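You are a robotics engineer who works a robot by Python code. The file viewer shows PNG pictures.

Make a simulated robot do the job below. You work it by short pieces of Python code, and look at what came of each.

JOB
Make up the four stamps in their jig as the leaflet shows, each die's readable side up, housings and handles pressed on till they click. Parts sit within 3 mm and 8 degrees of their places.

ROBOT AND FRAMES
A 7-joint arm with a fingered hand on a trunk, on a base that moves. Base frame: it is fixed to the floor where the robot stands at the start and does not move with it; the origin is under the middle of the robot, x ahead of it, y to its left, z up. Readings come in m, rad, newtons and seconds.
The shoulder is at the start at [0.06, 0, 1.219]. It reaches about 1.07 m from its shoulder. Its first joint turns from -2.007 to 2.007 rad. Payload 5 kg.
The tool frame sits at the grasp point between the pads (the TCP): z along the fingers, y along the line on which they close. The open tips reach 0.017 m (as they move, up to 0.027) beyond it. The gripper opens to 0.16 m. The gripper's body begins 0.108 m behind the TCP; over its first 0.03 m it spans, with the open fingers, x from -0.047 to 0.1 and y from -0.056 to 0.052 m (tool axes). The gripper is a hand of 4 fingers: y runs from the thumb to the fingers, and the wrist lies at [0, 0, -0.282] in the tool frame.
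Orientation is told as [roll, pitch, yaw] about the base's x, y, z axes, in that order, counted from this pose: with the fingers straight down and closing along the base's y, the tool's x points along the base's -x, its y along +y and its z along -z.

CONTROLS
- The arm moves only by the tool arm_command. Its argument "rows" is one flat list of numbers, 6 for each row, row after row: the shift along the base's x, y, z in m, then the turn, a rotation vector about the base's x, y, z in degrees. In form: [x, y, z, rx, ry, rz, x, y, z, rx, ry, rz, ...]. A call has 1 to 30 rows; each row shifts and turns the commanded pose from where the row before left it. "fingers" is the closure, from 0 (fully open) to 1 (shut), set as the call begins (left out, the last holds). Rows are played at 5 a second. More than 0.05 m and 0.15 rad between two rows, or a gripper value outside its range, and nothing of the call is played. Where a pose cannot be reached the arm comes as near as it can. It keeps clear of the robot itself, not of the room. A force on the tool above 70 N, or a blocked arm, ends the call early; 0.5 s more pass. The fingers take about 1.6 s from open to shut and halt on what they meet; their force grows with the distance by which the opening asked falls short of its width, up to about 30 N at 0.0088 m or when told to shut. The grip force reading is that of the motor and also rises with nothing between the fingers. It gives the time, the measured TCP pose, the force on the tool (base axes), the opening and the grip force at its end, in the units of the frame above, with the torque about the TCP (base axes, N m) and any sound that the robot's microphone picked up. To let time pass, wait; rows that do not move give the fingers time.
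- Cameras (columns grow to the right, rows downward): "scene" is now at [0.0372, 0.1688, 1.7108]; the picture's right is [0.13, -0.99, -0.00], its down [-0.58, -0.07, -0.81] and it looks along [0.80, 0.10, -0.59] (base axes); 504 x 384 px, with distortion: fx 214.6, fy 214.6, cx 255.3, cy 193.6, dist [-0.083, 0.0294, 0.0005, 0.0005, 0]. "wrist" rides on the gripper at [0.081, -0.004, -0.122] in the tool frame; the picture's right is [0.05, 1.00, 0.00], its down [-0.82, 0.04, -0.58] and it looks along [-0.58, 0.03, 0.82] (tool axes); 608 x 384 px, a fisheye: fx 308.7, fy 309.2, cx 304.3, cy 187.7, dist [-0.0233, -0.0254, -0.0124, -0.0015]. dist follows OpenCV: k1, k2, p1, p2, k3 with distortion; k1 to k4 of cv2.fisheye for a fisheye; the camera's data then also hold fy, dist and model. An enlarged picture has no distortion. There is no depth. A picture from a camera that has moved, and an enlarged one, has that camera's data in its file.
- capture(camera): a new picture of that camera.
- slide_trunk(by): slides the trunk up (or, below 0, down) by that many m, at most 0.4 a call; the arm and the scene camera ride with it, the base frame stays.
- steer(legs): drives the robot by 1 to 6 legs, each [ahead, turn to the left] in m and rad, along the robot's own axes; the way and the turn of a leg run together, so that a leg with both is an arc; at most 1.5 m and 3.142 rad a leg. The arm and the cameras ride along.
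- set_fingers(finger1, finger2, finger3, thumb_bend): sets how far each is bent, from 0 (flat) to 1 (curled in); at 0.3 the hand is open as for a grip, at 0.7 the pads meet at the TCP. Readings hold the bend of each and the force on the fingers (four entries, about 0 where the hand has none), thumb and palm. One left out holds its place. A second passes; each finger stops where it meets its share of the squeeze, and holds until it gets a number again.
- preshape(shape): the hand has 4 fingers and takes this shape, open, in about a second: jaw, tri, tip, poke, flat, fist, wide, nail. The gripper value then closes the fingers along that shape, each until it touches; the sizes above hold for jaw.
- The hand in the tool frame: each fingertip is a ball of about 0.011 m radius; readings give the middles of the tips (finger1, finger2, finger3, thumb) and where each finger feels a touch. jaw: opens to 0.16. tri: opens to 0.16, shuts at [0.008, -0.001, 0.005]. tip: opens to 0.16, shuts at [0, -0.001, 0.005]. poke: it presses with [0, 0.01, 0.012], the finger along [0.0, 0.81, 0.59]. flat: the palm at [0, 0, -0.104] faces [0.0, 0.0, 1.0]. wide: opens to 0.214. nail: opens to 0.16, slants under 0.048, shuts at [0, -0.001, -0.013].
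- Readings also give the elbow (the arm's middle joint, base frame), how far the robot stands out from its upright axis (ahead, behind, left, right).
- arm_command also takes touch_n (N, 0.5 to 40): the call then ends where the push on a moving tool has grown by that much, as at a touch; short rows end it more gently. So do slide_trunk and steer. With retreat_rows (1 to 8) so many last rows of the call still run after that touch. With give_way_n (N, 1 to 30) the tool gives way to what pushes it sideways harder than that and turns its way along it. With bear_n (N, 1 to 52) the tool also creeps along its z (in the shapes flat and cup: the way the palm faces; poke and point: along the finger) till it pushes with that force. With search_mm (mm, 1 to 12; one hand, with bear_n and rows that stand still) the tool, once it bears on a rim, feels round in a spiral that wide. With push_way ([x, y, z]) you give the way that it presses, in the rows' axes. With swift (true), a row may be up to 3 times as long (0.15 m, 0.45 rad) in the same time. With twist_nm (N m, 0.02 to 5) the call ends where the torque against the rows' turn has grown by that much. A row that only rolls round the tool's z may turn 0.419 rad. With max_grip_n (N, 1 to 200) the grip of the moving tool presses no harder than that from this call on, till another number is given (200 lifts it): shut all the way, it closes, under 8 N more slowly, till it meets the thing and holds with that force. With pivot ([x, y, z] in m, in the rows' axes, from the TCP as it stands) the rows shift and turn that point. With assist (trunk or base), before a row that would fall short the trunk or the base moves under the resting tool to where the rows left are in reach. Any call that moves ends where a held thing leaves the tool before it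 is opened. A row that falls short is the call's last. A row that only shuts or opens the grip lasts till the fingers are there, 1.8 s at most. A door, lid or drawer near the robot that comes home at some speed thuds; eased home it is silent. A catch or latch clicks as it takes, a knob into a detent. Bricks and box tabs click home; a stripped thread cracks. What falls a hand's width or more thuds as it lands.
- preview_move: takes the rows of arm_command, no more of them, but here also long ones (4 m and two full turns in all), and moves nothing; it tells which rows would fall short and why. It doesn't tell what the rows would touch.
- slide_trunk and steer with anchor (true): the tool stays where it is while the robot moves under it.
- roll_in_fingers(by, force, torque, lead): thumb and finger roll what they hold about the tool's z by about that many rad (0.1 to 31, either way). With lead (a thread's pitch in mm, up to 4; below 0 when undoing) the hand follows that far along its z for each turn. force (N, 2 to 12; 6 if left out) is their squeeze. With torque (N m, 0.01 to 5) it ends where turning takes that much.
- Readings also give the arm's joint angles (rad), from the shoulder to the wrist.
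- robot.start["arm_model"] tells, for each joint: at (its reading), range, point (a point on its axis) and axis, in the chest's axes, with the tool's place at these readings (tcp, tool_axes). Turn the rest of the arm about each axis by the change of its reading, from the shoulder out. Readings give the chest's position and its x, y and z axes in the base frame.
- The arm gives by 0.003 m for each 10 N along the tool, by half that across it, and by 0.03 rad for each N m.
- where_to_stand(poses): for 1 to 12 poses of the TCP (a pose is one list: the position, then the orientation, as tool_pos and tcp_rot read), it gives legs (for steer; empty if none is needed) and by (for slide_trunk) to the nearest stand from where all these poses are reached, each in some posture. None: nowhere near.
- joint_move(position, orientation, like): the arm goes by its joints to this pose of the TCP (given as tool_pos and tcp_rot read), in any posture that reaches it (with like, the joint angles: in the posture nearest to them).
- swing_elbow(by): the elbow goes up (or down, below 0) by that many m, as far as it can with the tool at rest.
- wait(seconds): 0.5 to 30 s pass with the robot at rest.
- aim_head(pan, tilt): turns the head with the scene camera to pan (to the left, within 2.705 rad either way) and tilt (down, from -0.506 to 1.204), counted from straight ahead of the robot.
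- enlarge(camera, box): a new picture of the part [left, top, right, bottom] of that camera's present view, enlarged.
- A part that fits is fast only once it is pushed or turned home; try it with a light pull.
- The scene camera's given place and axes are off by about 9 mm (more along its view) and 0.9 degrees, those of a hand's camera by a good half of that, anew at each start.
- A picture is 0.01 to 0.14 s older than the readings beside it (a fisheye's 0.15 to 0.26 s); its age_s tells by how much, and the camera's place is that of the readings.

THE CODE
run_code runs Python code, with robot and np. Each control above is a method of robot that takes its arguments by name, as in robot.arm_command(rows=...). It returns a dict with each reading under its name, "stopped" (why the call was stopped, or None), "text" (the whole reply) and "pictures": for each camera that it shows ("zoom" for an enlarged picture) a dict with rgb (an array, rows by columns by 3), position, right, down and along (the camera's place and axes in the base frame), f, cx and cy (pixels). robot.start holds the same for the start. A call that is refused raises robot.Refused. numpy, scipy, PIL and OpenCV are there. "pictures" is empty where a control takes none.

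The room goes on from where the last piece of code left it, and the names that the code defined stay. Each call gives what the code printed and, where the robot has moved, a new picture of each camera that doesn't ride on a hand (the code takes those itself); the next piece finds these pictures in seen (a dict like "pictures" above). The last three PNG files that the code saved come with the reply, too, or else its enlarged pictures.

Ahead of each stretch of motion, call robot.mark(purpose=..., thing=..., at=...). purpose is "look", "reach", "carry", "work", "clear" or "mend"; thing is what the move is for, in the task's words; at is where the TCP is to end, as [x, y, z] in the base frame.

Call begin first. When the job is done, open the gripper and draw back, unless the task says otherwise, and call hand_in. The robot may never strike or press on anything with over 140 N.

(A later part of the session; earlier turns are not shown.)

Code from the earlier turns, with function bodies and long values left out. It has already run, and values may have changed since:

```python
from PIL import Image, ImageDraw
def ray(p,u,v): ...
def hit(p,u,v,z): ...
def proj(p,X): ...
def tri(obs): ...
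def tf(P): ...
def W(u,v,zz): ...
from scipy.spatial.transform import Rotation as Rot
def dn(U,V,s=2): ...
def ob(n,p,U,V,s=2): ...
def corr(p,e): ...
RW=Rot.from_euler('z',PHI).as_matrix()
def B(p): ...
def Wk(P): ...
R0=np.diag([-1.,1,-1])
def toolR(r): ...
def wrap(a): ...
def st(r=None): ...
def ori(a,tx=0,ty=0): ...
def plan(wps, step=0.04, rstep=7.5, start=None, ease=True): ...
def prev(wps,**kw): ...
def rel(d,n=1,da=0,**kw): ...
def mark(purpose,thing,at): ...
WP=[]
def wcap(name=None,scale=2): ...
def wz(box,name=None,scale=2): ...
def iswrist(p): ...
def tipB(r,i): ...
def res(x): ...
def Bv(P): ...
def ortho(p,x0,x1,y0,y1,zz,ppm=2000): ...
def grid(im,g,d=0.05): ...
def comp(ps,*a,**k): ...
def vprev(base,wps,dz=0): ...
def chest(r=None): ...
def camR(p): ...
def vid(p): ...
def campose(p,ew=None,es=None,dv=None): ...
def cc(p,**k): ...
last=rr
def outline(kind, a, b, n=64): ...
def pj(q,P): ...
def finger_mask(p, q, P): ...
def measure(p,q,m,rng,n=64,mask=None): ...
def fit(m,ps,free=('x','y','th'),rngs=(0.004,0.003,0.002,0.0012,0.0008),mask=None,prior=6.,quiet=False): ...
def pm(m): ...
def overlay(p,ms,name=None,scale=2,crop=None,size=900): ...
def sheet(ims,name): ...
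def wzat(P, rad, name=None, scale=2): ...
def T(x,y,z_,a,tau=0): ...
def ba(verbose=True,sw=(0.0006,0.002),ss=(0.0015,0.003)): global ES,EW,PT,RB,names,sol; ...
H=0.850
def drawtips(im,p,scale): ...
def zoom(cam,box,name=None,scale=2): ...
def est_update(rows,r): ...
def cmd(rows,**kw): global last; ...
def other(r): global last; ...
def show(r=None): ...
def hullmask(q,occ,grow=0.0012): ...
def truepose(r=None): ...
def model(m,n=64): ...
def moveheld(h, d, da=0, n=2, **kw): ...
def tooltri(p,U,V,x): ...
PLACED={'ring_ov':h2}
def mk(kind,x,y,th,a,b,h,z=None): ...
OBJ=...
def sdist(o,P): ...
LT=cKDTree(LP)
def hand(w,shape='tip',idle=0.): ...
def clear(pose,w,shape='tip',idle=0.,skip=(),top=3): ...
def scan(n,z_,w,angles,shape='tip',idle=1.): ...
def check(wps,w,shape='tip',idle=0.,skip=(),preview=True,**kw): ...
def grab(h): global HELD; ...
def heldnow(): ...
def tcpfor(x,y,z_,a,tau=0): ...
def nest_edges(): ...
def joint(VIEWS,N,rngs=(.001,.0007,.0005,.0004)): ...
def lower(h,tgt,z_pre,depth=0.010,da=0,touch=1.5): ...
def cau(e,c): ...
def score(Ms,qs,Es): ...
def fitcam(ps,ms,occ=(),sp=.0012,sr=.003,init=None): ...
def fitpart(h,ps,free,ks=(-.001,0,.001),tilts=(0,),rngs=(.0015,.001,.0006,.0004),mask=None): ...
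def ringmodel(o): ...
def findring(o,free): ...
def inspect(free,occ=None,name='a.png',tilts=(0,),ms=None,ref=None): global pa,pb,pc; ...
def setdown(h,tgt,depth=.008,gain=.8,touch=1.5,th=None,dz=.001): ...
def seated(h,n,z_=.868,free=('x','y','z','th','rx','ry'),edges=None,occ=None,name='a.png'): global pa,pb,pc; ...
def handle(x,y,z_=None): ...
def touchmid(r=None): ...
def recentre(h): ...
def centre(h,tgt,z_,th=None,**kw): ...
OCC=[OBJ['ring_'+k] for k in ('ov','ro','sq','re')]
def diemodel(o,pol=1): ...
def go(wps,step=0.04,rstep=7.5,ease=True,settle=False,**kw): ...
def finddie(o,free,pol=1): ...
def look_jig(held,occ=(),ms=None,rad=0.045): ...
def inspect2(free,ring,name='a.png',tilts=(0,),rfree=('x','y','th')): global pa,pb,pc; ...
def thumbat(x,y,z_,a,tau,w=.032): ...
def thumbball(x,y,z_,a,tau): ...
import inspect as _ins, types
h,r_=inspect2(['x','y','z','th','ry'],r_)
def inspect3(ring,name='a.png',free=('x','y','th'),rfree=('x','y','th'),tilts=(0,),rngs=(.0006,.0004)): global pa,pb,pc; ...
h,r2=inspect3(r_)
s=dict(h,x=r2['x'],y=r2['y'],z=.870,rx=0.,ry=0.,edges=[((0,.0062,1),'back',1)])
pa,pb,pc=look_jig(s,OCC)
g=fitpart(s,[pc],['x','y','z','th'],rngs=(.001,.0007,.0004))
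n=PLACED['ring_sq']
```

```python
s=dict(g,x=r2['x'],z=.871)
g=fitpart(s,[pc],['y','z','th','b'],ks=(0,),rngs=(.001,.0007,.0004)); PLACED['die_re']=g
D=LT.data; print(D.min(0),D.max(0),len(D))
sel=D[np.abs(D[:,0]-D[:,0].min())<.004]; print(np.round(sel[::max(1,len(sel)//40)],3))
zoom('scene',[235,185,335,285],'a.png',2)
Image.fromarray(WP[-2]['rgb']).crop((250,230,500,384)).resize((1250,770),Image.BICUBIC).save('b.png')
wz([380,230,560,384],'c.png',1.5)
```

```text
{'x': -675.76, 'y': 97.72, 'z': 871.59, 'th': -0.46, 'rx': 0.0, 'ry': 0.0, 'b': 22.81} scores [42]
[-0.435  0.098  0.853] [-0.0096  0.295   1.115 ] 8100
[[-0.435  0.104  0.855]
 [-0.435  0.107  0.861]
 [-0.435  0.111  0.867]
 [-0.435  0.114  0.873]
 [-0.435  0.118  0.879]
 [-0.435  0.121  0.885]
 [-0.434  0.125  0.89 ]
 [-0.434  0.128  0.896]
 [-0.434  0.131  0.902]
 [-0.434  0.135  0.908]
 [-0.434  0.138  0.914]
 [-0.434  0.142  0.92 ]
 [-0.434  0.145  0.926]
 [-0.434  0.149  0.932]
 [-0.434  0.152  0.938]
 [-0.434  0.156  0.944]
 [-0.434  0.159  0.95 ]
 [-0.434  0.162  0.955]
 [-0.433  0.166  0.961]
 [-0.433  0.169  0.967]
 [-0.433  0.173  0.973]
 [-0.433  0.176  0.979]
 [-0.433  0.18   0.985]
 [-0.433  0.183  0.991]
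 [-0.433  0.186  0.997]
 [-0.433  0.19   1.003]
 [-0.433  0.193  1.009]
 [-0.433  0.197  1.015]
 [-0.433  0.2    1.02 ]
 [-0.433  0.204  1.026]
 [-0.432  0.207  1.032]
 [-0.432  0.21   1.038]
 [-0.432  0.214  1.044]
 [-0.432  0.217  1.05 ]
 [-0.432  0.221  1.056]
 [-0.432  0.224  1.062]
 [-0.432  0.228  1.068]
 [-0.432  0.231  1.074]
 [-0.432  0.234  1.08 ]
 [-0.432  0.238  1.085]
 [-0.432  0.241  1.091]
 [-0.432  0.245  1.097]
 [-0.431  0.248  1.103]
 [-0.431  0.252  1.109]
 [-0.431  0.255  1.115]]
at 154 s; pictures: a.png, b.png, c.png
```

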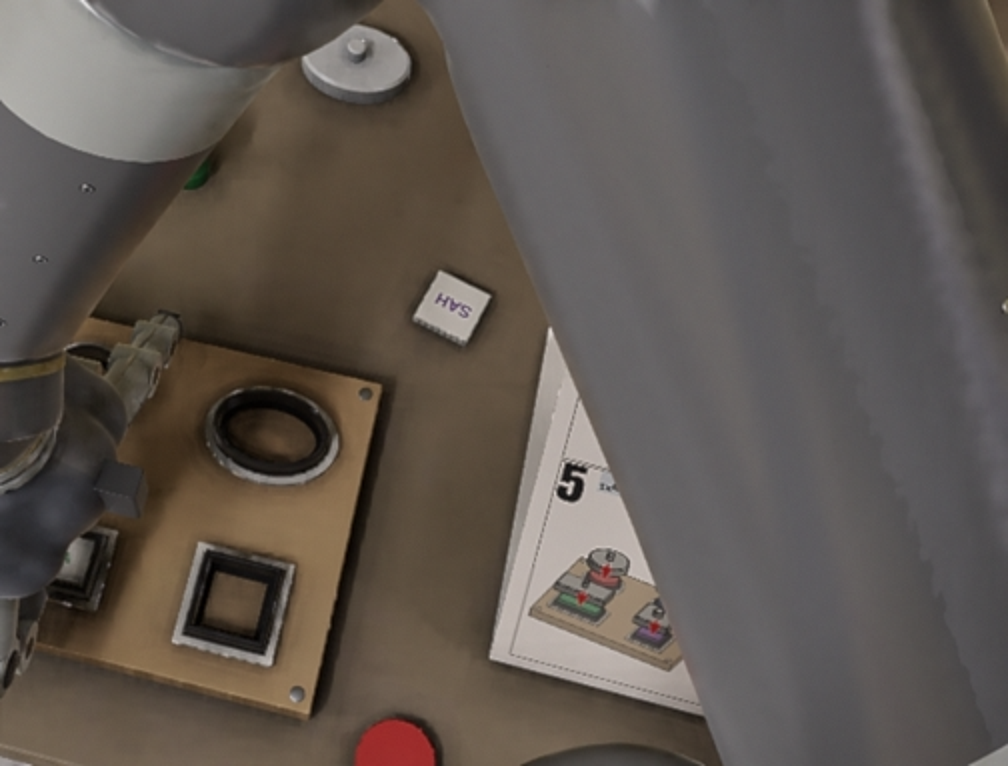

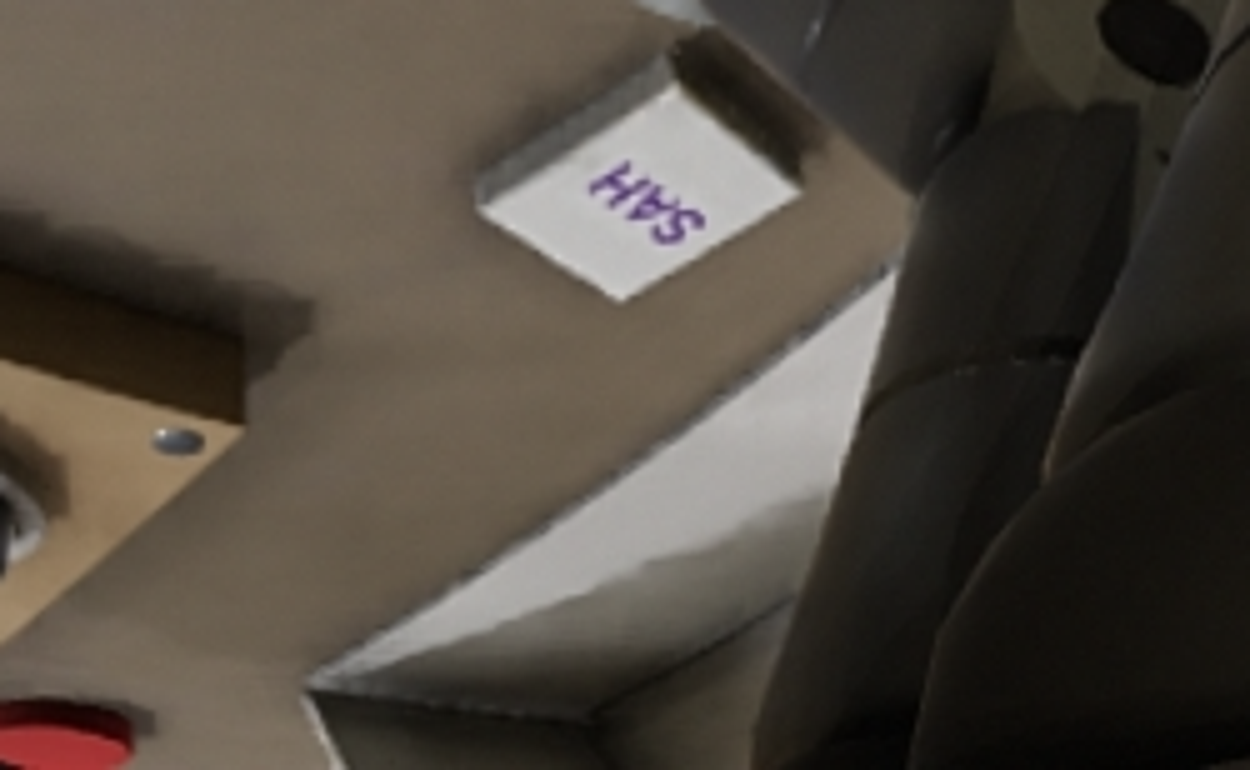

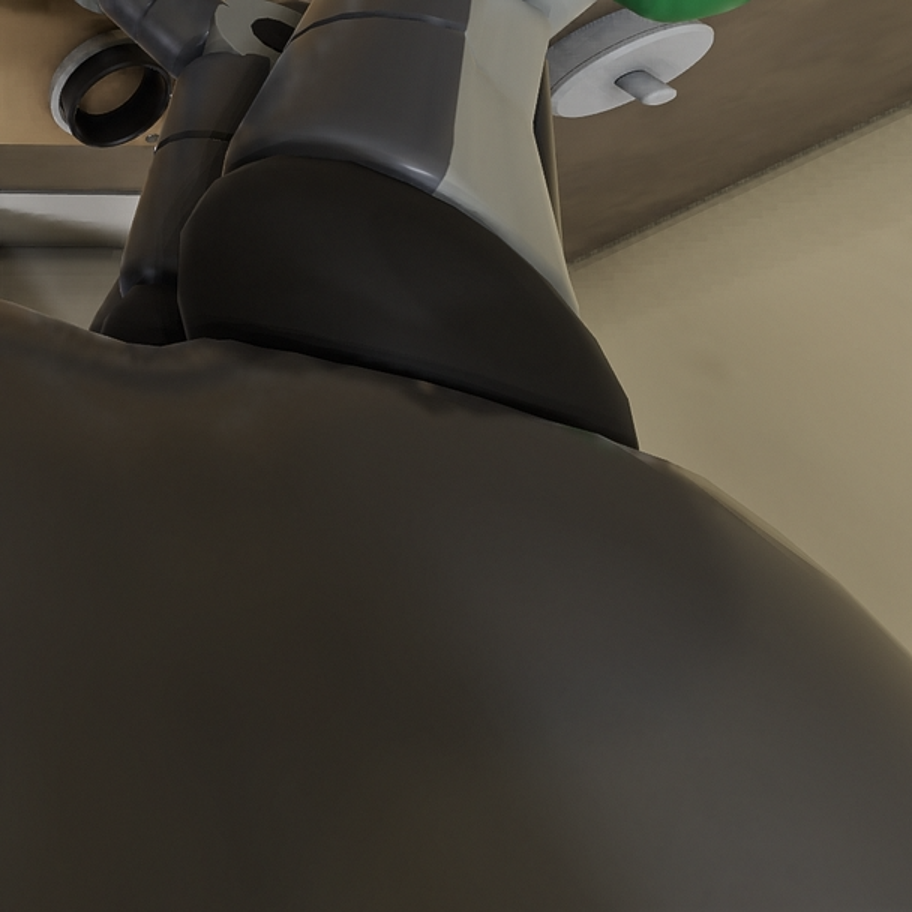

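```python
import os
print(os.getcwd(),sorted(os.listdir('.')))
L=[(k,v['rgb'].shape,round(v['f'])) for k,v in globals().items() if isinstance(v,dict) and 'rgb' in v]
print(L)
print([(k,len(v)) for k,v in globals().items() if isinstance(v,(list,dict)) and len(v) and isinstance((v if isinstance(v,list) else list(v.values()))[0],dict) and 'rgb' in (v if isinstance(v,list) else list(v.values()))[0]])
zoom('scene',[360,215,440,295],'a.png',2)
```

```text
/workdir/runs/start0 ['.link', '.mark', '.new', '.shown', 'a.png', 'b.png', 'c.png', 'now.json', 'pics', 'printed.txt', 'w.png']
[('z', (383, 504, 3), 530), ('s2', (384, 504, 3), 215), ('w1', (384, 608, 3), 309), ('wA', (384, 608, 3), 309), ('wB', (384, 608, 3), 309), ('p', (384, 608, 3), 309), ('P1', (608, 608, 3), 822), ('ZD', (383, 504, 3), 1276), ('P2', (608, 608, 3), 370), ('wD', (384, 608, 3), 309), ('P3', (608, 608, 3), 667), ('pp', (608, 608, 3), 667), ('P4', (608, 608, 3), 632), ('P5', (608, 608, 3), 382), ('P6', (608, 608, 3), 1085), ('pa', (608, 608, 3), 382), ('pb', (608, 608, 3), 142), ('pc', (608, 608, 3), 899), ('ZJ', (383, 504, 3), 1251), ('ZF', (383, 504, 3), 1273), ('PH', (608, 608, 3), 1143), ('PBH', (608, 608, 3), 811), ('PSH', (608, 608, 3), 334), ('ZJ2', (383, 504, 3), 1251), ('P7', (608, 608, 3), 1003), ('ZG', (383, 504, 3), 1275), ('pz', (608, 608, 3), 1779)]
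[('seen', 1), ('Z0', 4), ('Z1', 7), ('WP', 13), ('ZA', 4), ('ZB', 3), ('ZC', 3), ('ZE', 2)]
at 154 s; pictures: a.png
```

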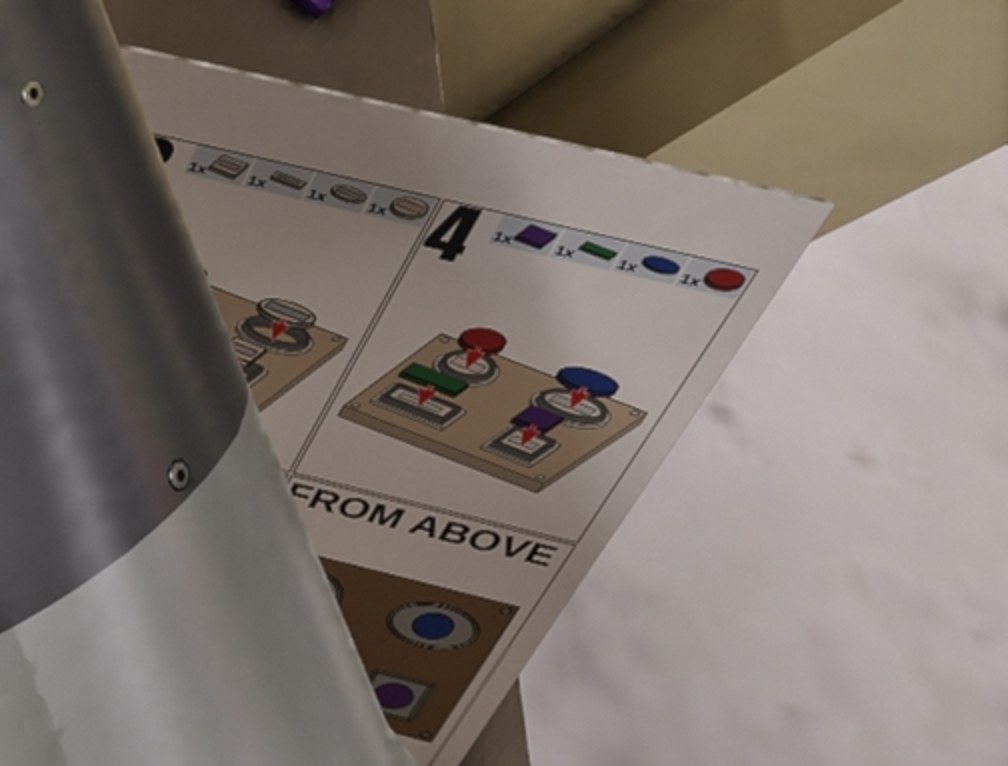

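```python
pw=zoom('scene',[170,195,260,285]); q=cc(pw)
im=Image.fromarray(pw['rgb']).resize((pw['rgb'].shape[1]*2,pw['rgb'].shape[0]*2),Image.BICUBIC); D=ImageDraw.Draw(im)
p0,R0_=truepose()
for zz,rr,col in [(.282,.06,(255,0,0)),(.282,.045,(0,255,0)),(.245,.045,(0,255,255))]:
    t=np.linspace(0,2*np.pi,60); P=p0+R0_.apply(np.c_[rr*np.cos(t),rr*np.sin(t),np.full(60,zz)])
    for u,v in pj(q,P)*2: D.ellipse([u-2,v-2,u+2,v+2],fill=col)
im.save('a.png')
o=OBJ['die_sq']
def over(o,z_,a,tau=0,off=(0,-.0025)):
    # TCP pose that puts the part's middle at 'off' (x to the right of the pinch line, y along it)
    d=Rot.from_euler('z',a,degrees=True).apply([off[0],off[1],0]); return T(o['x']-d[0],o['y']-d[1],z_,a,tau)
OBJ['die_re_in']=mk('r',-.6757,.0975,-.5,.058,.024,.007,.871)
wps=[T(-.668,.108,.905,2,1.2),T(-.585,.235,.925,40,1.2),T(-.505,.295,.90,70,1.2),over(o,.872,73.5,1.2)]
check(wps,.044,'nail',0.,skip=('die_sq',))
print(clear(over(o,.8485,73.5,1.2),.044,'nail',0,skip=('die_sq',),top=5))
S=hand(.044,'nail'); pose=np.array(over(o,.8485,73.5,1.2)); P=ori(*pose[3:]).apply(S[:,:3]@R0)+pose[:3]; print(np.round(np.c_[S[-9:,:4],LT.query(P[-9:])[0]-S[-9:,3]],3))
```

```text
13 rows; [('ring_re', (7.6, 'thumb', [-0.672, 0.1, 0.882, -0.336])), ('nest_re', (11.4, 'thumb', [-0.672, 0.1, 0.882, -0.336])), ('die_re_in', (12.9, 'thumb', [-0.672, 0.1, 0.882, -0.336])), ('jig', (14.0, 'finger', [-0.672, 0.1, 0.882, -0.336]))]
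every row is in reach
[(2.0, 'leaf', 'thumb'), (33.1, 'han_re', 'idle'), (51.4, 'hou_ov', 'idle'), (52.1, 'jig', 'idle'), (68.1, 'nest_ov', 'idle')]
[[ 0.     0.    -0.15   0.058  0.049]
 [ 0.    -0.04  -0.14   0.036  0.054]
 [ 0.025  0.035 -0.125  0.03   0.103]
 [-0.025  0.035 -0.125  0.03   0.121]
 [ 0.085  0.    -0.125  0.024  0.061]
 [-0.062  0.    -0.17   0.025  0.114]
 [ 0.     0.    -0.21   0.04   0.042]
 [ 0.     0.    -0.245  0.045  0.024]
 [ 0.     0.    -0.282  0.06   0.007]]
at 154 s; pictures: scene, a.png
```

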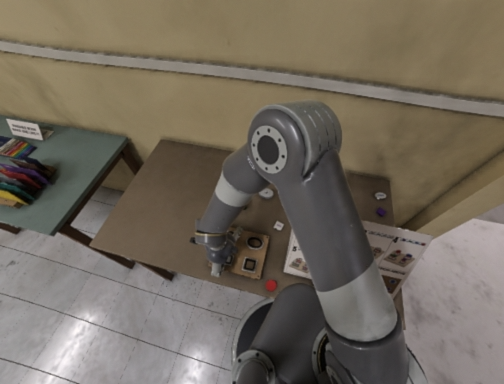

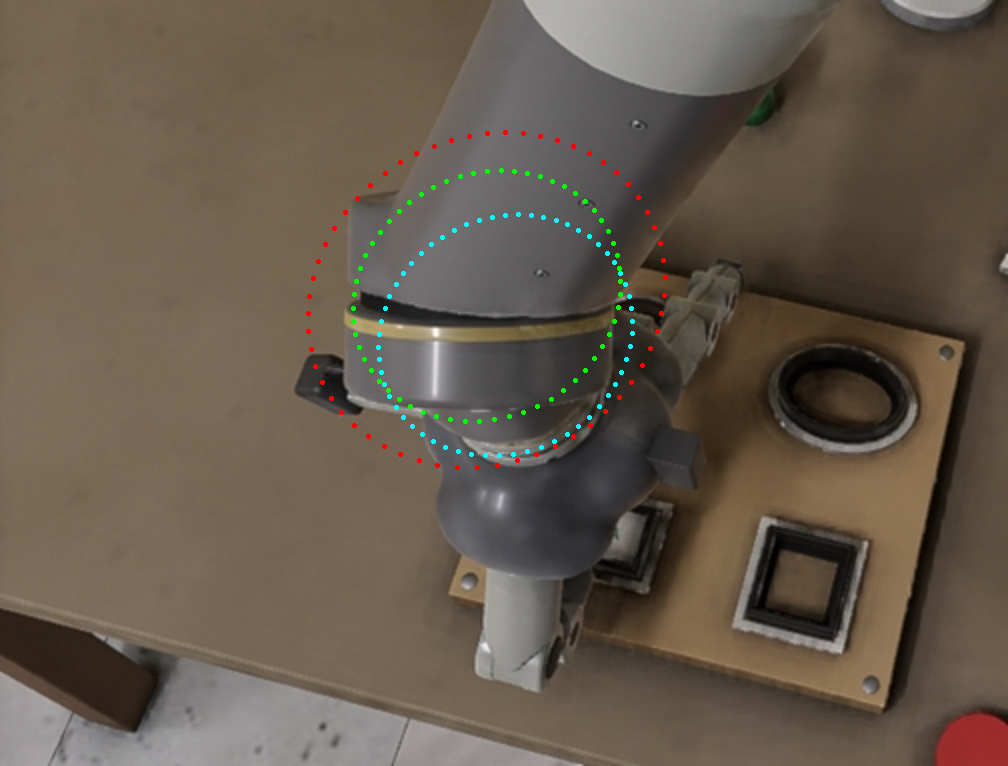

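```python
def T(x,y,z_,a,tau=0,phi=0):
    c,s=np.cos(np.radians(a)),np.sin(np.radians(a)); return (x,y,z_,a,tau*c-phi*s,tau*s+phi*c)
def over(o,z_,a,tau=0,phi=0,off=(0,-.0025)):
    d=Rot.from_euler('z',a,degrees=True).apply([off[0],off[1],0]); return T(o['x']-d[0],o['y']-d[1],z_,a,tau,phi)
def tcpfor(x,y,z_,a,tau=0,phi=0):
    t=T(0,0,0,a,tau,phi); c=np.array([x,y,z_])-ori(*t[3:]).apply(HELD['off']); return T(*c,a,tau,phi)
wps=[T(-.668,.108,.905,2,1.2),T(-.59,.24,.925,38,1.2,1),T(-.51,.298,.90,68,1.2,2),over(o,.868,73.5,1.2,2)]
check(wps,.044,'nail',0.,skip=('die_sq',))
print(clear(over(o,.8485,73.5,1.2,2),.044,'nail',0,skip=('die_sq',),top=2))
mark('reach','SAH die',over(o,.8485,73.5))
go(wps,step=.035,settle=True,fingers=.725)
wcap('w.png')
o['a']=.034
g,p=finddie(dict(o,h=.0062),['x','y','z','th'])
```

```text
13 rows; [('ring_re', (7.6, 'thumb', [-0.672, 0.1, 0.882, -0.336])), ('nest_re', (11.4, 'thumb', [-0.672, 0.1, 0.882, -0.336])), ('die_re_in', (12.9, 'thumb', [-0.672, 0.1, 0.882, -0.336])), ('jig', (14.0, 'finger', [-0.672, 0.1, 0.882, -0.336]))]
every row is in reach
[(2.0, 'leaf', 'thumb'), (33.3, 'han_re', 'idle')]
t 157.2 | p [-0.4885  0.2958  0.8675] e [ 0.6 -0.3 -1.1] rpy [ 1.3  2.  73.5] F [-0.1 -0.3  0.9] w 0.0463 grip 0.0
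   tips [-0.0008, 0.0324, -0.0117] [0.0005, -0.0341, -0.0139] idle [0.0294, 0.1237, -0.0151] ff [0.1, 0.0, 0.0, 0.0, 0.0, 0.0] q [-0.143, 0.983, 0.651, 2.011, -1.26, 0.644, -0.176] elbow [-0.26  0.21  1.47] chest z 1.2791
   >> mean force: [0.39, 0.07, -0.11]
{'x': -487.83, 'y': 295.52, 'z': 851.82, 'th': -16.47, 'rx': 0.0, 'ry': 0.0} scores [60, 60, 60]
at 157 s; pictures: scene, w.png, a.png
```

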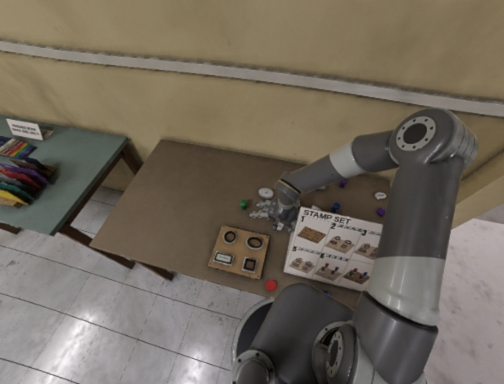

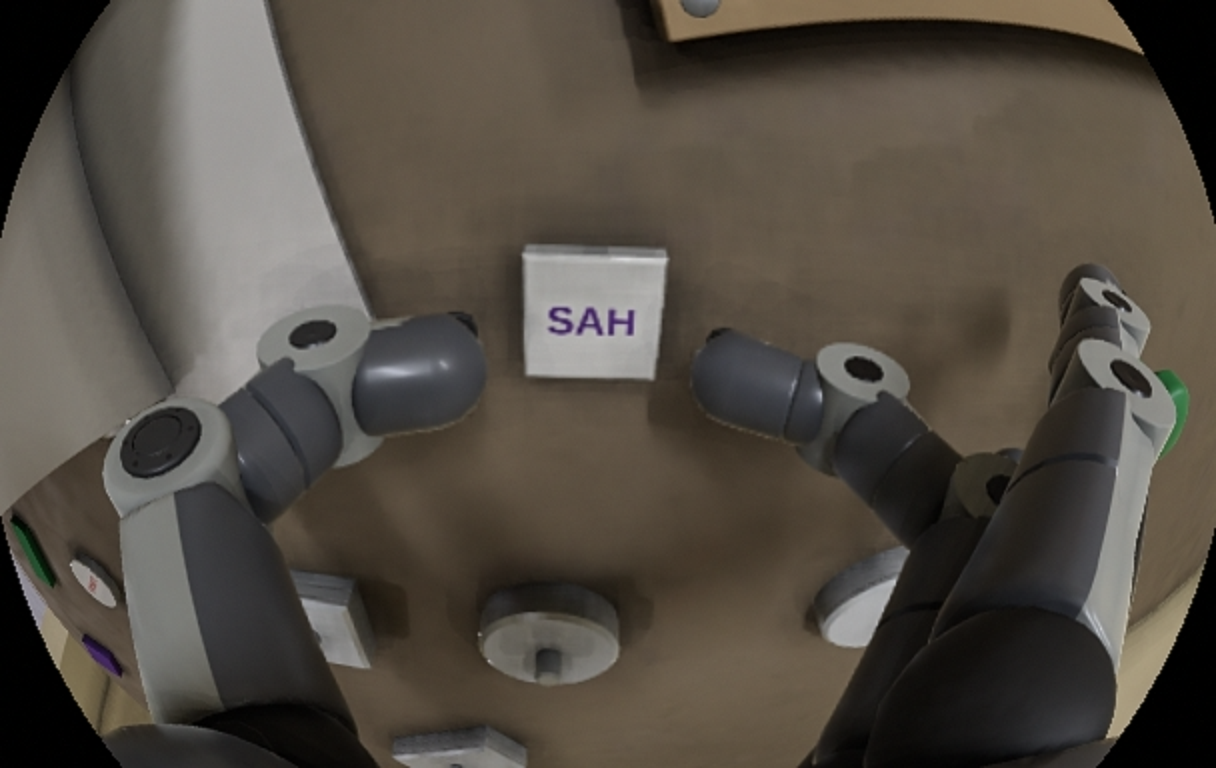

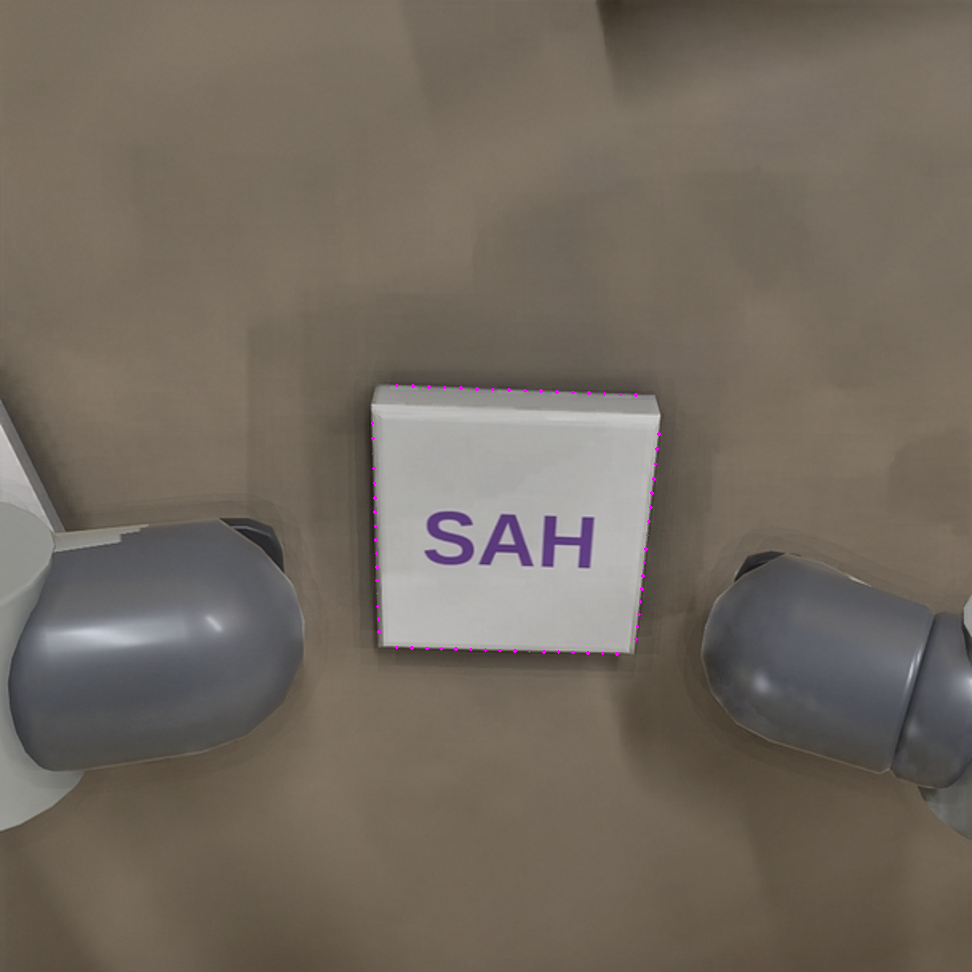

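```python
zoom('scene',[262,170,332,240],'a.png',2)
zoom('scene',[340,218,395,260],'b.png',2)
pw=WP[-1]
for uv in [(186,159),(150,60),(134,2)]: print(np.round(Wk(hit(cc(pw),uv,H+.003)),4) if True else None)
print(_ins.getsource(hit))
```

```text
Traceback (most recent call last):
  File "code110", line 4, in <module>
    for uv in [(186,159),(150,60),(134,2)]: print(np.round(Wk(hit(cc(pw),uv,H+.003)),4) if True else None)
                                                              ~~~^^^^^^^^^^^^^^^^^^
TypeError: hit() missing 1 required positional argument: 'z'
at 157 s; pictures: a.png, b.png
```

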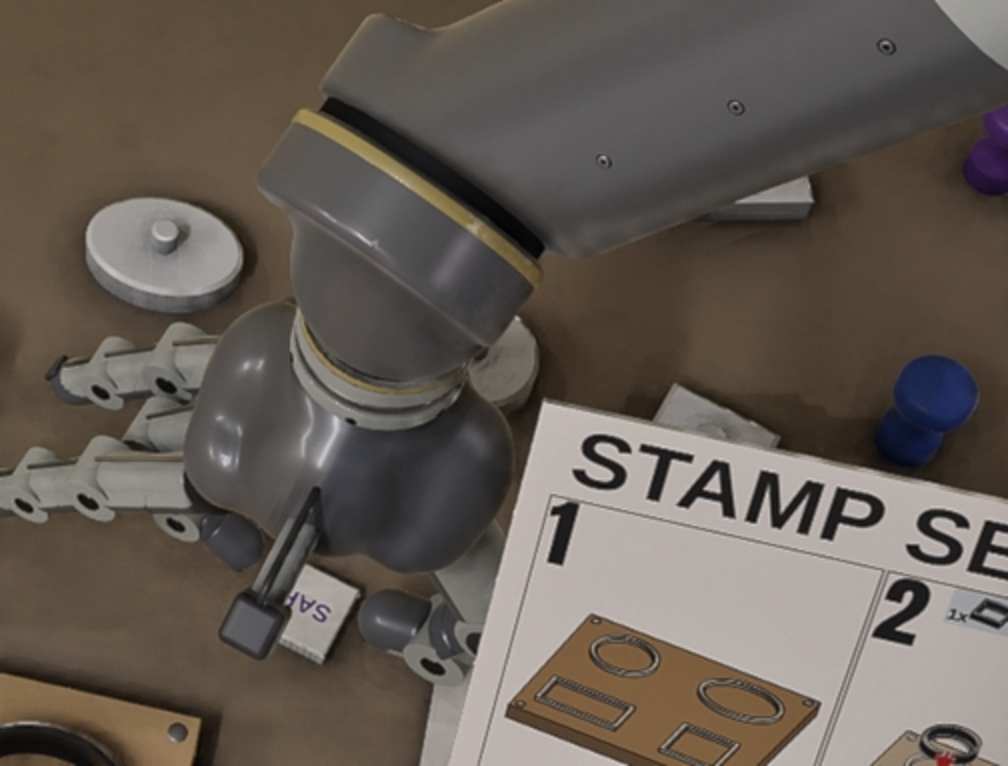

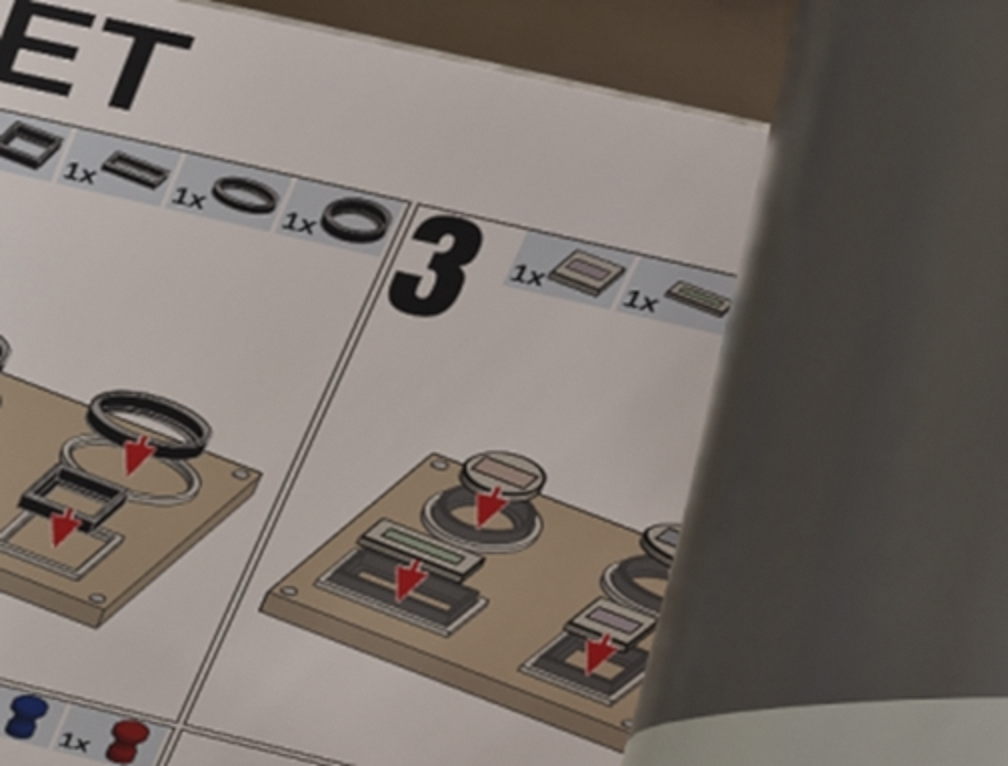

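```python
def pickflat(g,a,tau,phi,shut=1.0,grip=5,bear=3,off=(0,-.0025),zt=.8485):
    # g: fitted part (its z tells the error of the height reading)
    t=over(g,zt+.004+(g['z']-H)*.5,a,tau,phi,off)
    p0=st()[0]; rows=plan([(t[0],t[1],t[2]+(p0[2]-t[2])*.35)+t[3:],t],step=.007,ease=False)[0]
    r=cmd(list(rows)+[[0,0,-.0015,0,0,0]]*6,touch_n=2.5)
    return r
pickflat(g,73.5,1.2,2)
g2,p=finddie(dict(g),['x','y','z','th'])
print((ori(73.5).inv().apply(np.array([g2['x'],g2['y'],g2['z']])-st()[0])*1e3))
```

```text
t 159.2 | p [-0.4903  0.2964  0.8492] e [-0.1  0.5  4.8] rpy [ 1.2  2.  73.5] F [-0.3  1.3  2. ] w 0.0399 grip 3.7
   tips [0.0003, 0.0288, -0.0131] [0.0, -0.0328, -0.0134] idle [0.0297, 0.1176, -0.0089] ff [0.0, 0.0, 0.8, 0.0, 0.2, 0.0] q [-0.176, 1.018, 0.618, 1.986, -1.281, 0.625, -0.145] elbow [-0.27  0.22  1.45] chest z 1.2791
   >> touch: [-, -, [-0.0309, 0.1176, 0.0], -]
   >> stopped in row 7: the force on the tool changed by as much as was asked; the commanded pose now lies on the row's line, as far along as the tool got
{'x': -487.57, 'y': 295.57, 'z': 851.89, 'th': -16.35, 'rx': 0.0, 'ry': 0.0} scores [54, 54, 54]
[-0.0568 -2.8531  2.6993]
at 159 s; pictures: scene, a.png
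```

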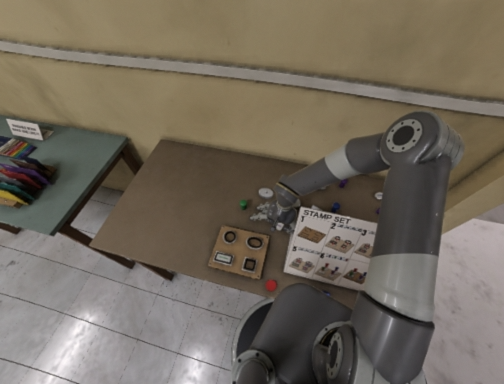

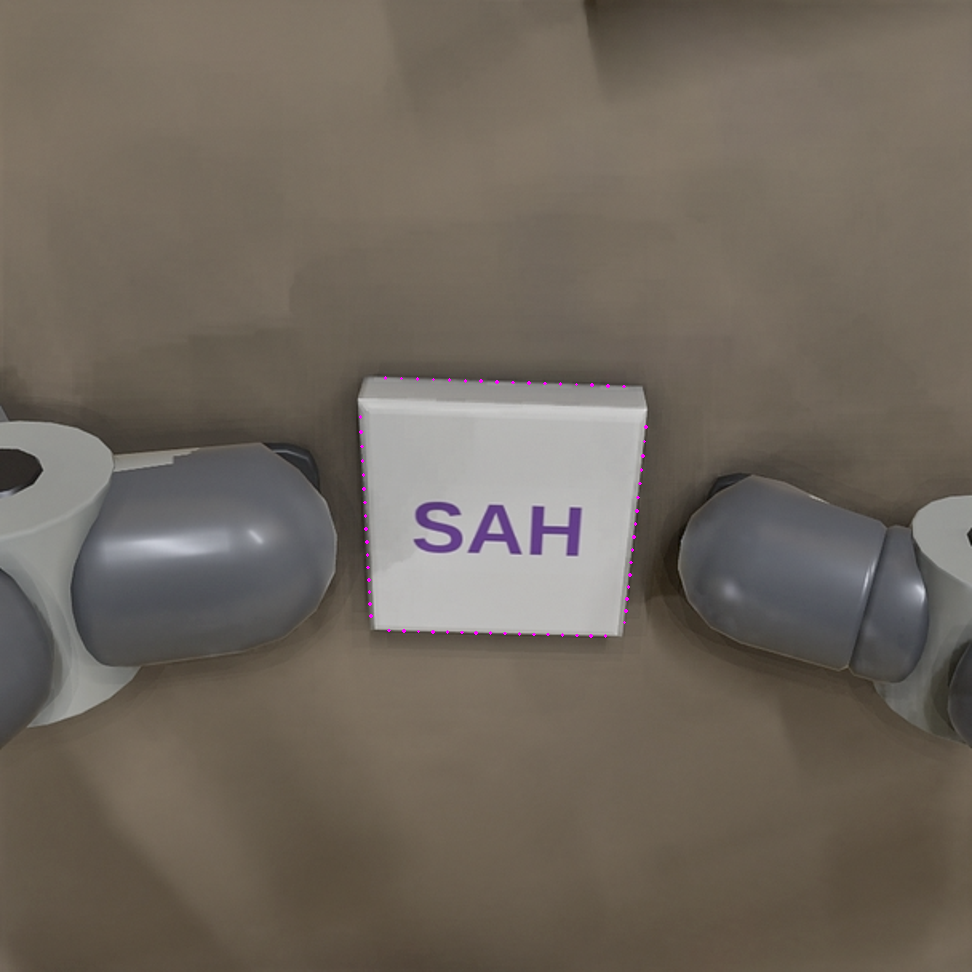

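```python
cmd([[0]*6]*2,bear_n=4)
print(last['fingertips'])
cmd([[0]*6],fingers=.9,max_grip_n=4,bear_n=4)
print(last['bend'],last['fingertips'])
g2,p=finddie(dict(g2),['x','y','z','th'])
print((ori(73.5).inv().apply(np.array([g2['x'],g2['y'],g2['z']])-st()[0])*1e3))
```

```text
t 160.1 | p [-0.4902  0.2964  0.8491] e [ 0.3 -0.2 -0.1] rpy [ 1.1  2.  73.5] F [-1.7 -0.4  3.2] w 0.0421 grip 0.0
   tips [-0.0002, 0.0319, -0.0117] [0.0001, -0.0338, -0.0137] idle [0.0296, 0.1226, -0.0119] ff [0.1, 0.3, 0.0, 0.0, 2.4, 0.0] q [-0.176, 1.018, 0.618, 1.986, -1.283, 0.627, -0.143] elbow [-0.27  0.22  1.45] chest z 1.2791
   >> mean force: [0.56, 0.17, 1.89]
   >> touch: [-, [-0.0059, 0.0256, -0.0009], -, [-0.0006, -0.0337, -0.0021]]
[[0.0296, 0.1226, -0.0119], [-0.0002, 0.0319, -0.0117], [-0.0301, 0.1248, -0.0147], [0.0001, -0.0338, -0.0137]]
t 160.8 | p [-0.49    0.2965  0.8488] e [ 0.6  0.4 -1. ] rpy [ 1.1  1.9 73.4] F [-1.1 -0.1  2.4] w 0.0303 grip 4.1
   tips [-0.0001, 0.0247, -0.0119] [-0.0007, -0.0274, -0.0139] idle [0.0299, 0.1232, -0.0125] ff [0.1, 1.5, 0.0, 0.1, 3.0, 0.0] q [-0.176, 1.018, 0.618, 1.988, -1.281, 0.625, -0.143] elbow [-0.27  0.22  1.46] chest z 1.2791
   >> touch: [-, [0.0003, 0.017, -0.0077], -, [0.0001, -0.0213, -0.0047]]
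[0.03, 0.68, 0.03, 0.53] [[0.0299, 0.1232, -0.0125], [-0.0001, 0.0247, -0.0119], [-0.0295, 0.1232, -0.0122], [-0.0007, -0.0274, -0.0139]]
{'x': -489.19, 'y': 296.35, 'z': 851.34, 'th': -16.24, 'rx': 0.0, 'ry': 0.0} scores [41, 41, 41]
[ 0.104  -0.7994  2.5444]
at 161 s; pictures: scene, a.png
```

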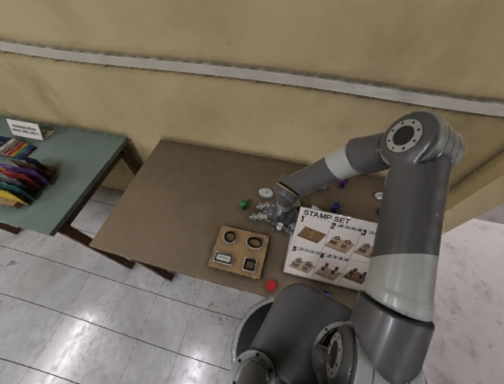

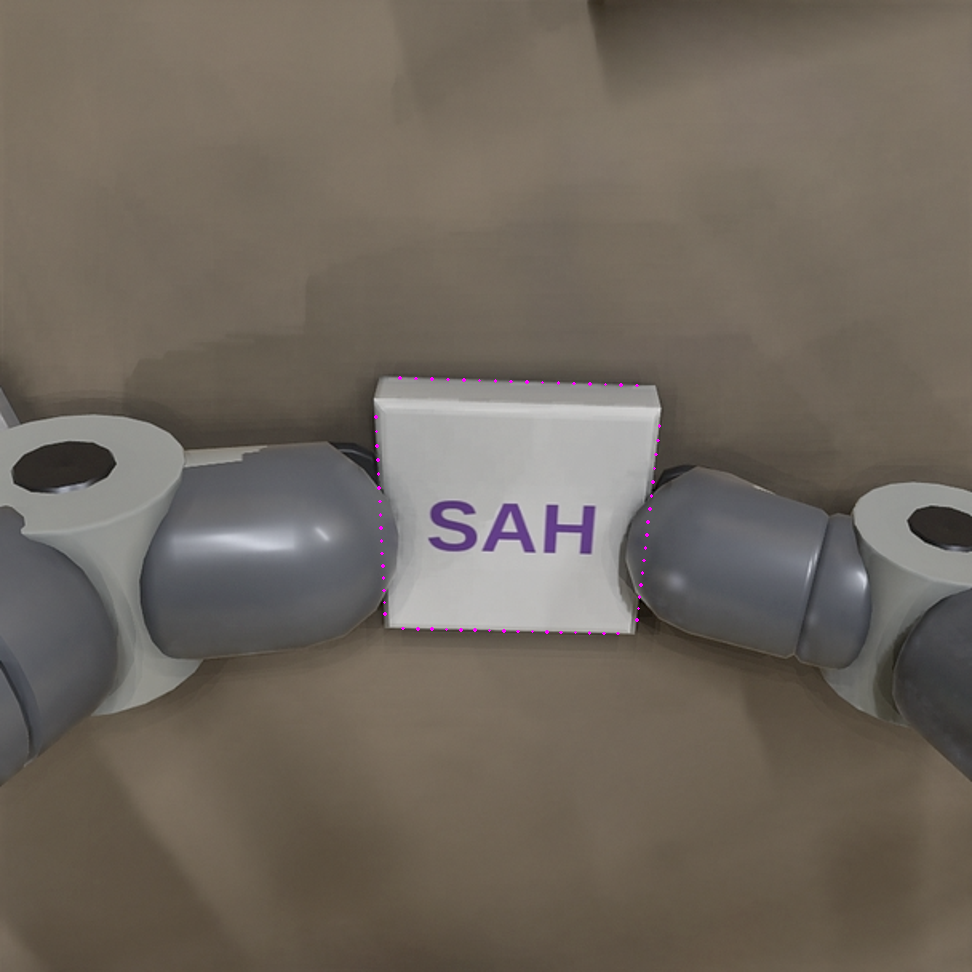

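```python
grab(g2); OBJ.pop('die_sq',None)
n=PLACED['ring_sq']
mark('carry','SAH die',(n['x'],n['y'],.880))
cmd([[0,0,.0005,0,0,0],[0,0,.002,0,0,0],[0,0,.006,0,0,0],[0,0,.008,0,0,0],[0,0,.006,0,0,0]])
print(last['bend'],last['fingertips'])
h=heldnow(); pc=wzat((h['x'],h['y'],h['z']+.003),.055); h=fitpart(h,[pc],['x','y','th'],ks=(0,)); overlay(pc,[h],'a.png',scale=1.6)
p0=truepose()[0]
wps=[T(p0[0]-.018,p0[1]-.002,.897,70,1.2,2),T(-.575,.265,.918,35,1.2,2),T(-.60,.17,.92,-30,1.2,2),T(-.58,.105,.91,-78,1.2,2),tcpfor(n['x'],n['y'],.893,-90.6,1.2,2)]
check(wps,.03,'nail',1.,step=.025,rstep=7.5)
check(wps,.03,'nail',.4,step=.025,rstep=7.5)
```

```text
in hand [ 0.0184 -0.7489  2.5618] [  1.9399  -1.1408 -89.681 ]
t 162.3 | p [-0.4901  0.2962  0.8711] e [-0.3 -1.5 -0.7] rpy [ 1.1  2.  73.4] F [ 0.7  0.1 -0.1] w 0.0294 grip 4.2
   tips [-0.0002, 0.0242, -0.012] [-0.0007, -0.0274, -0.0139] idle [0.03, 0.106, -0.0006] ff [0.1, 2.2, 0.0, 0.0, 2.1, 0.1] q [-0.154, 0.974, 0.651, 2.009, -1.248, 0.651, -0.18] elbow [-0.27  0.21  1.47] chest z 1.279
   >> touch: [-, [0.0004, 0.0162, -0.0072], -, [0.0003, -0.0178, -0.0082]]
[0.18, 0.69, 0.18, 0.53] [[0.03, 0.106, -0.0006], [-0.0002, 0.0242, -0.012], [-0.0298, 0.1059, -0.0016], [-0.0007, -0.0274, -0.0139]]
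{'x': -488.25, 'y': 295.88, 'z': 873.65, 'th': -17.34, 'rx': -0.01, 'ry': 0.01} scores [37]
25 rows; [('han_re', (7.1, 'idle', [-0.572, 0.268, 0.918, 38.234])), ('ring_sq', (9.6, 'finger', [-0.568, 0.097, 0.89, -90.6])), ('nest_sq', (17.5, 'finger', [-0.568, 0.097, 0.89, -90.6])), ('pad_ro', (19.2, 'idle', [-0.568, 0.097, 0.89, -90.6]))]
every row is in reach
25 rows; [('leaf', (7.1, 'idle', [-0.568, 0.097, 0.89, -90.6])), ('ring_sq', (9.6, 'finger', [-0.568, 0.097, 0.89, -90.6])), ('han_re', (13.2, 'idle', [-0.543, 0.284, 0.911, 56.534])), ('nest_sq', (17.5, 'finger', [-0.568, 0.097, 0.89, -90.6]))]
every row is in reach
at 162 s; pictures: scene, a.png
```

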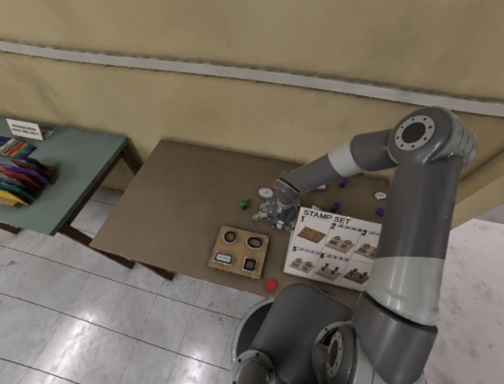

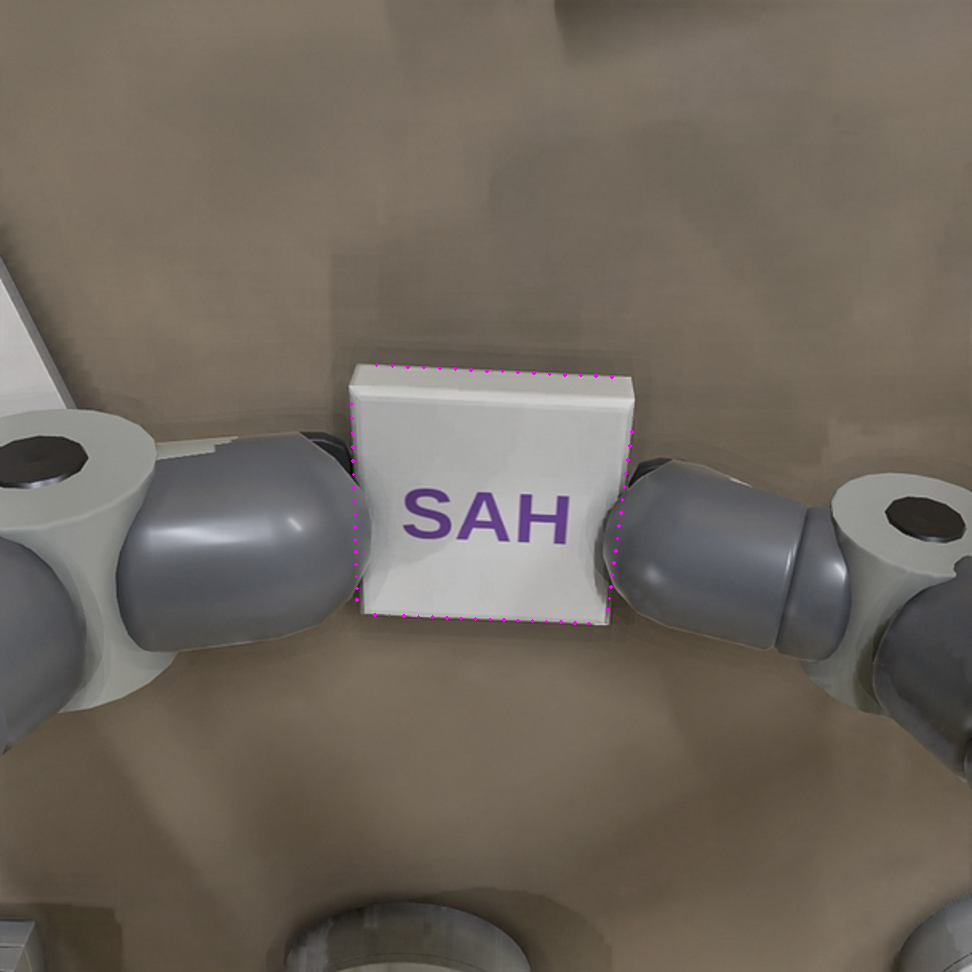

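```python
grab(h)
wps=[T(p0[0]-.02,p0[1]-.006,.897,69,1.2,2),T(-.56,.235,.915,38,1.2,2),T(-.59,.155,.918,-25,1.2,2),T(-.578,.103,.906,-78,1.2,2),tcpfor(n['x'],n['y'],.890,-89.9,1.2,2)]
check(wps,.03,'nail',.8,step=.025,rstep=7.8)
go(wps,step=.025,rstep=7.8,settle=True)
rg=dict(PLACED['ring_sq'],z=.868,rx=0.,ry=0.,hs=.0125)
wcap('w.png')
if last['finger forces'][1]>.5:
    h,r_=inspect3(rg,free=('x','y','z','th'),rngs=(.001,.0006,.0004))
```

```text
in hand [ 0.1352 -1.7684  2.5859] [  1.9613  -1.1035 -90.7748]
24 rows; [('ring_sq', (7.1, 'finger', [-0.567, 0.097, 0.887, -89.9])), ('nest_sq', (14.5, 'finger', [-0.567, 0.097, 0.887, -89.9])), ('leaf', (15.5, 'idle', [-0.567, 0.097, 0.887, -89.9])), ('jig', (19.5, 'finger', [-0.567, 0.097, 0.887, -89.9]))]
every row is in reach
t 167.4 | p [-0.5756  0.0996  0.9004] e [-8.9  2.2 12.9] rpy [  1.4   2.2 -81.9] F [-0.5 -0.4 -0.8] w 0.018 grip 3.5
   tips [0.0007, 0.0188, -0.0105] [0.0, -0.0214, -0.0141] idle [0.0294, 0.1238, -0.0136] ff [0.0, 0.0, 0.0, 0.0, 0.1, 0.0] q [-1.206, 0.646, 0.026, 2.36, -0.485, 0.159, 2.752] elbow [-0.5   0.04  1.56] chest z 1.2792
   >> stopped in row 24: the held thing left the tool; the commanded pose is now the measured one
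at 167 s; pictures: scene, w.png
```

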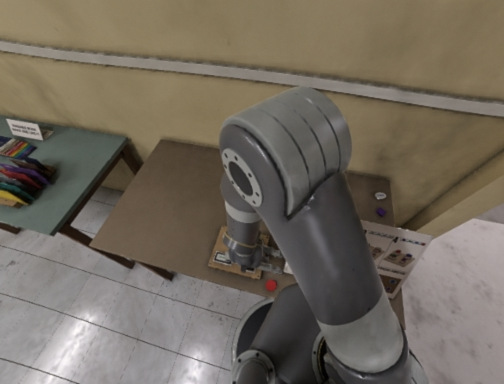

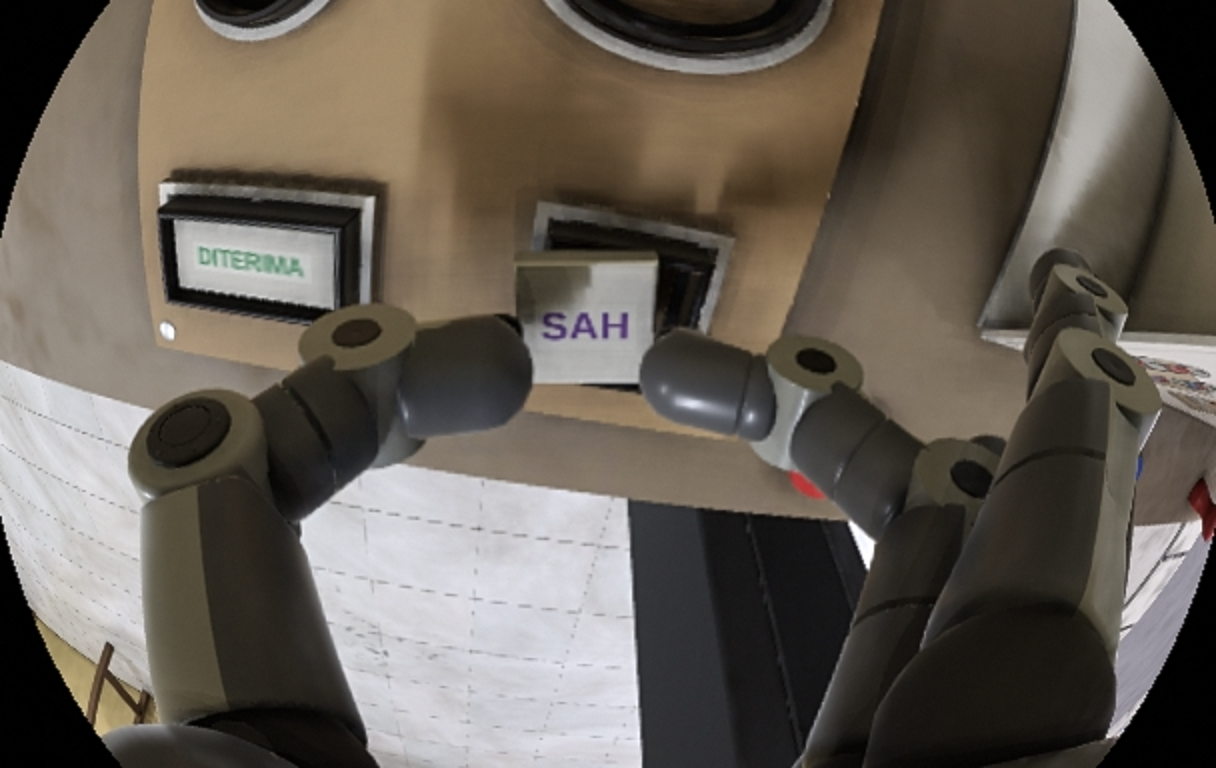

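```python
s=dict(HELD['m'],x=-.5745,y=.099,z=.8815,th=8.,rx=0.,ry=0.)
pa,pb,pc=look_jig(s,OCC)
wzat((-.572,.098,.884),.04,'b.png',2)
g=fit(s,[pc],['x','y','th'],rngs=(.004,.003,.002),quiet=True)
g=fitpart(g,[pc],['x','y','z','th','rx','ry'])
overlay(pc,[g,rg],'a.png',scale=1.8)
```

```text
cam dv mm [ 0.15  0.47 -1.77] mrad [ 0.   1.  -0.7] scores [299, 299, 300]
{'x': -577.15, 'y': 98.1, 'z': 882.29, 'th': 10.42, 'rx': -2.02, 'ry': -1.2} scores [31, 31, 31]
at 167 s; pictures: b.png, a.png
```

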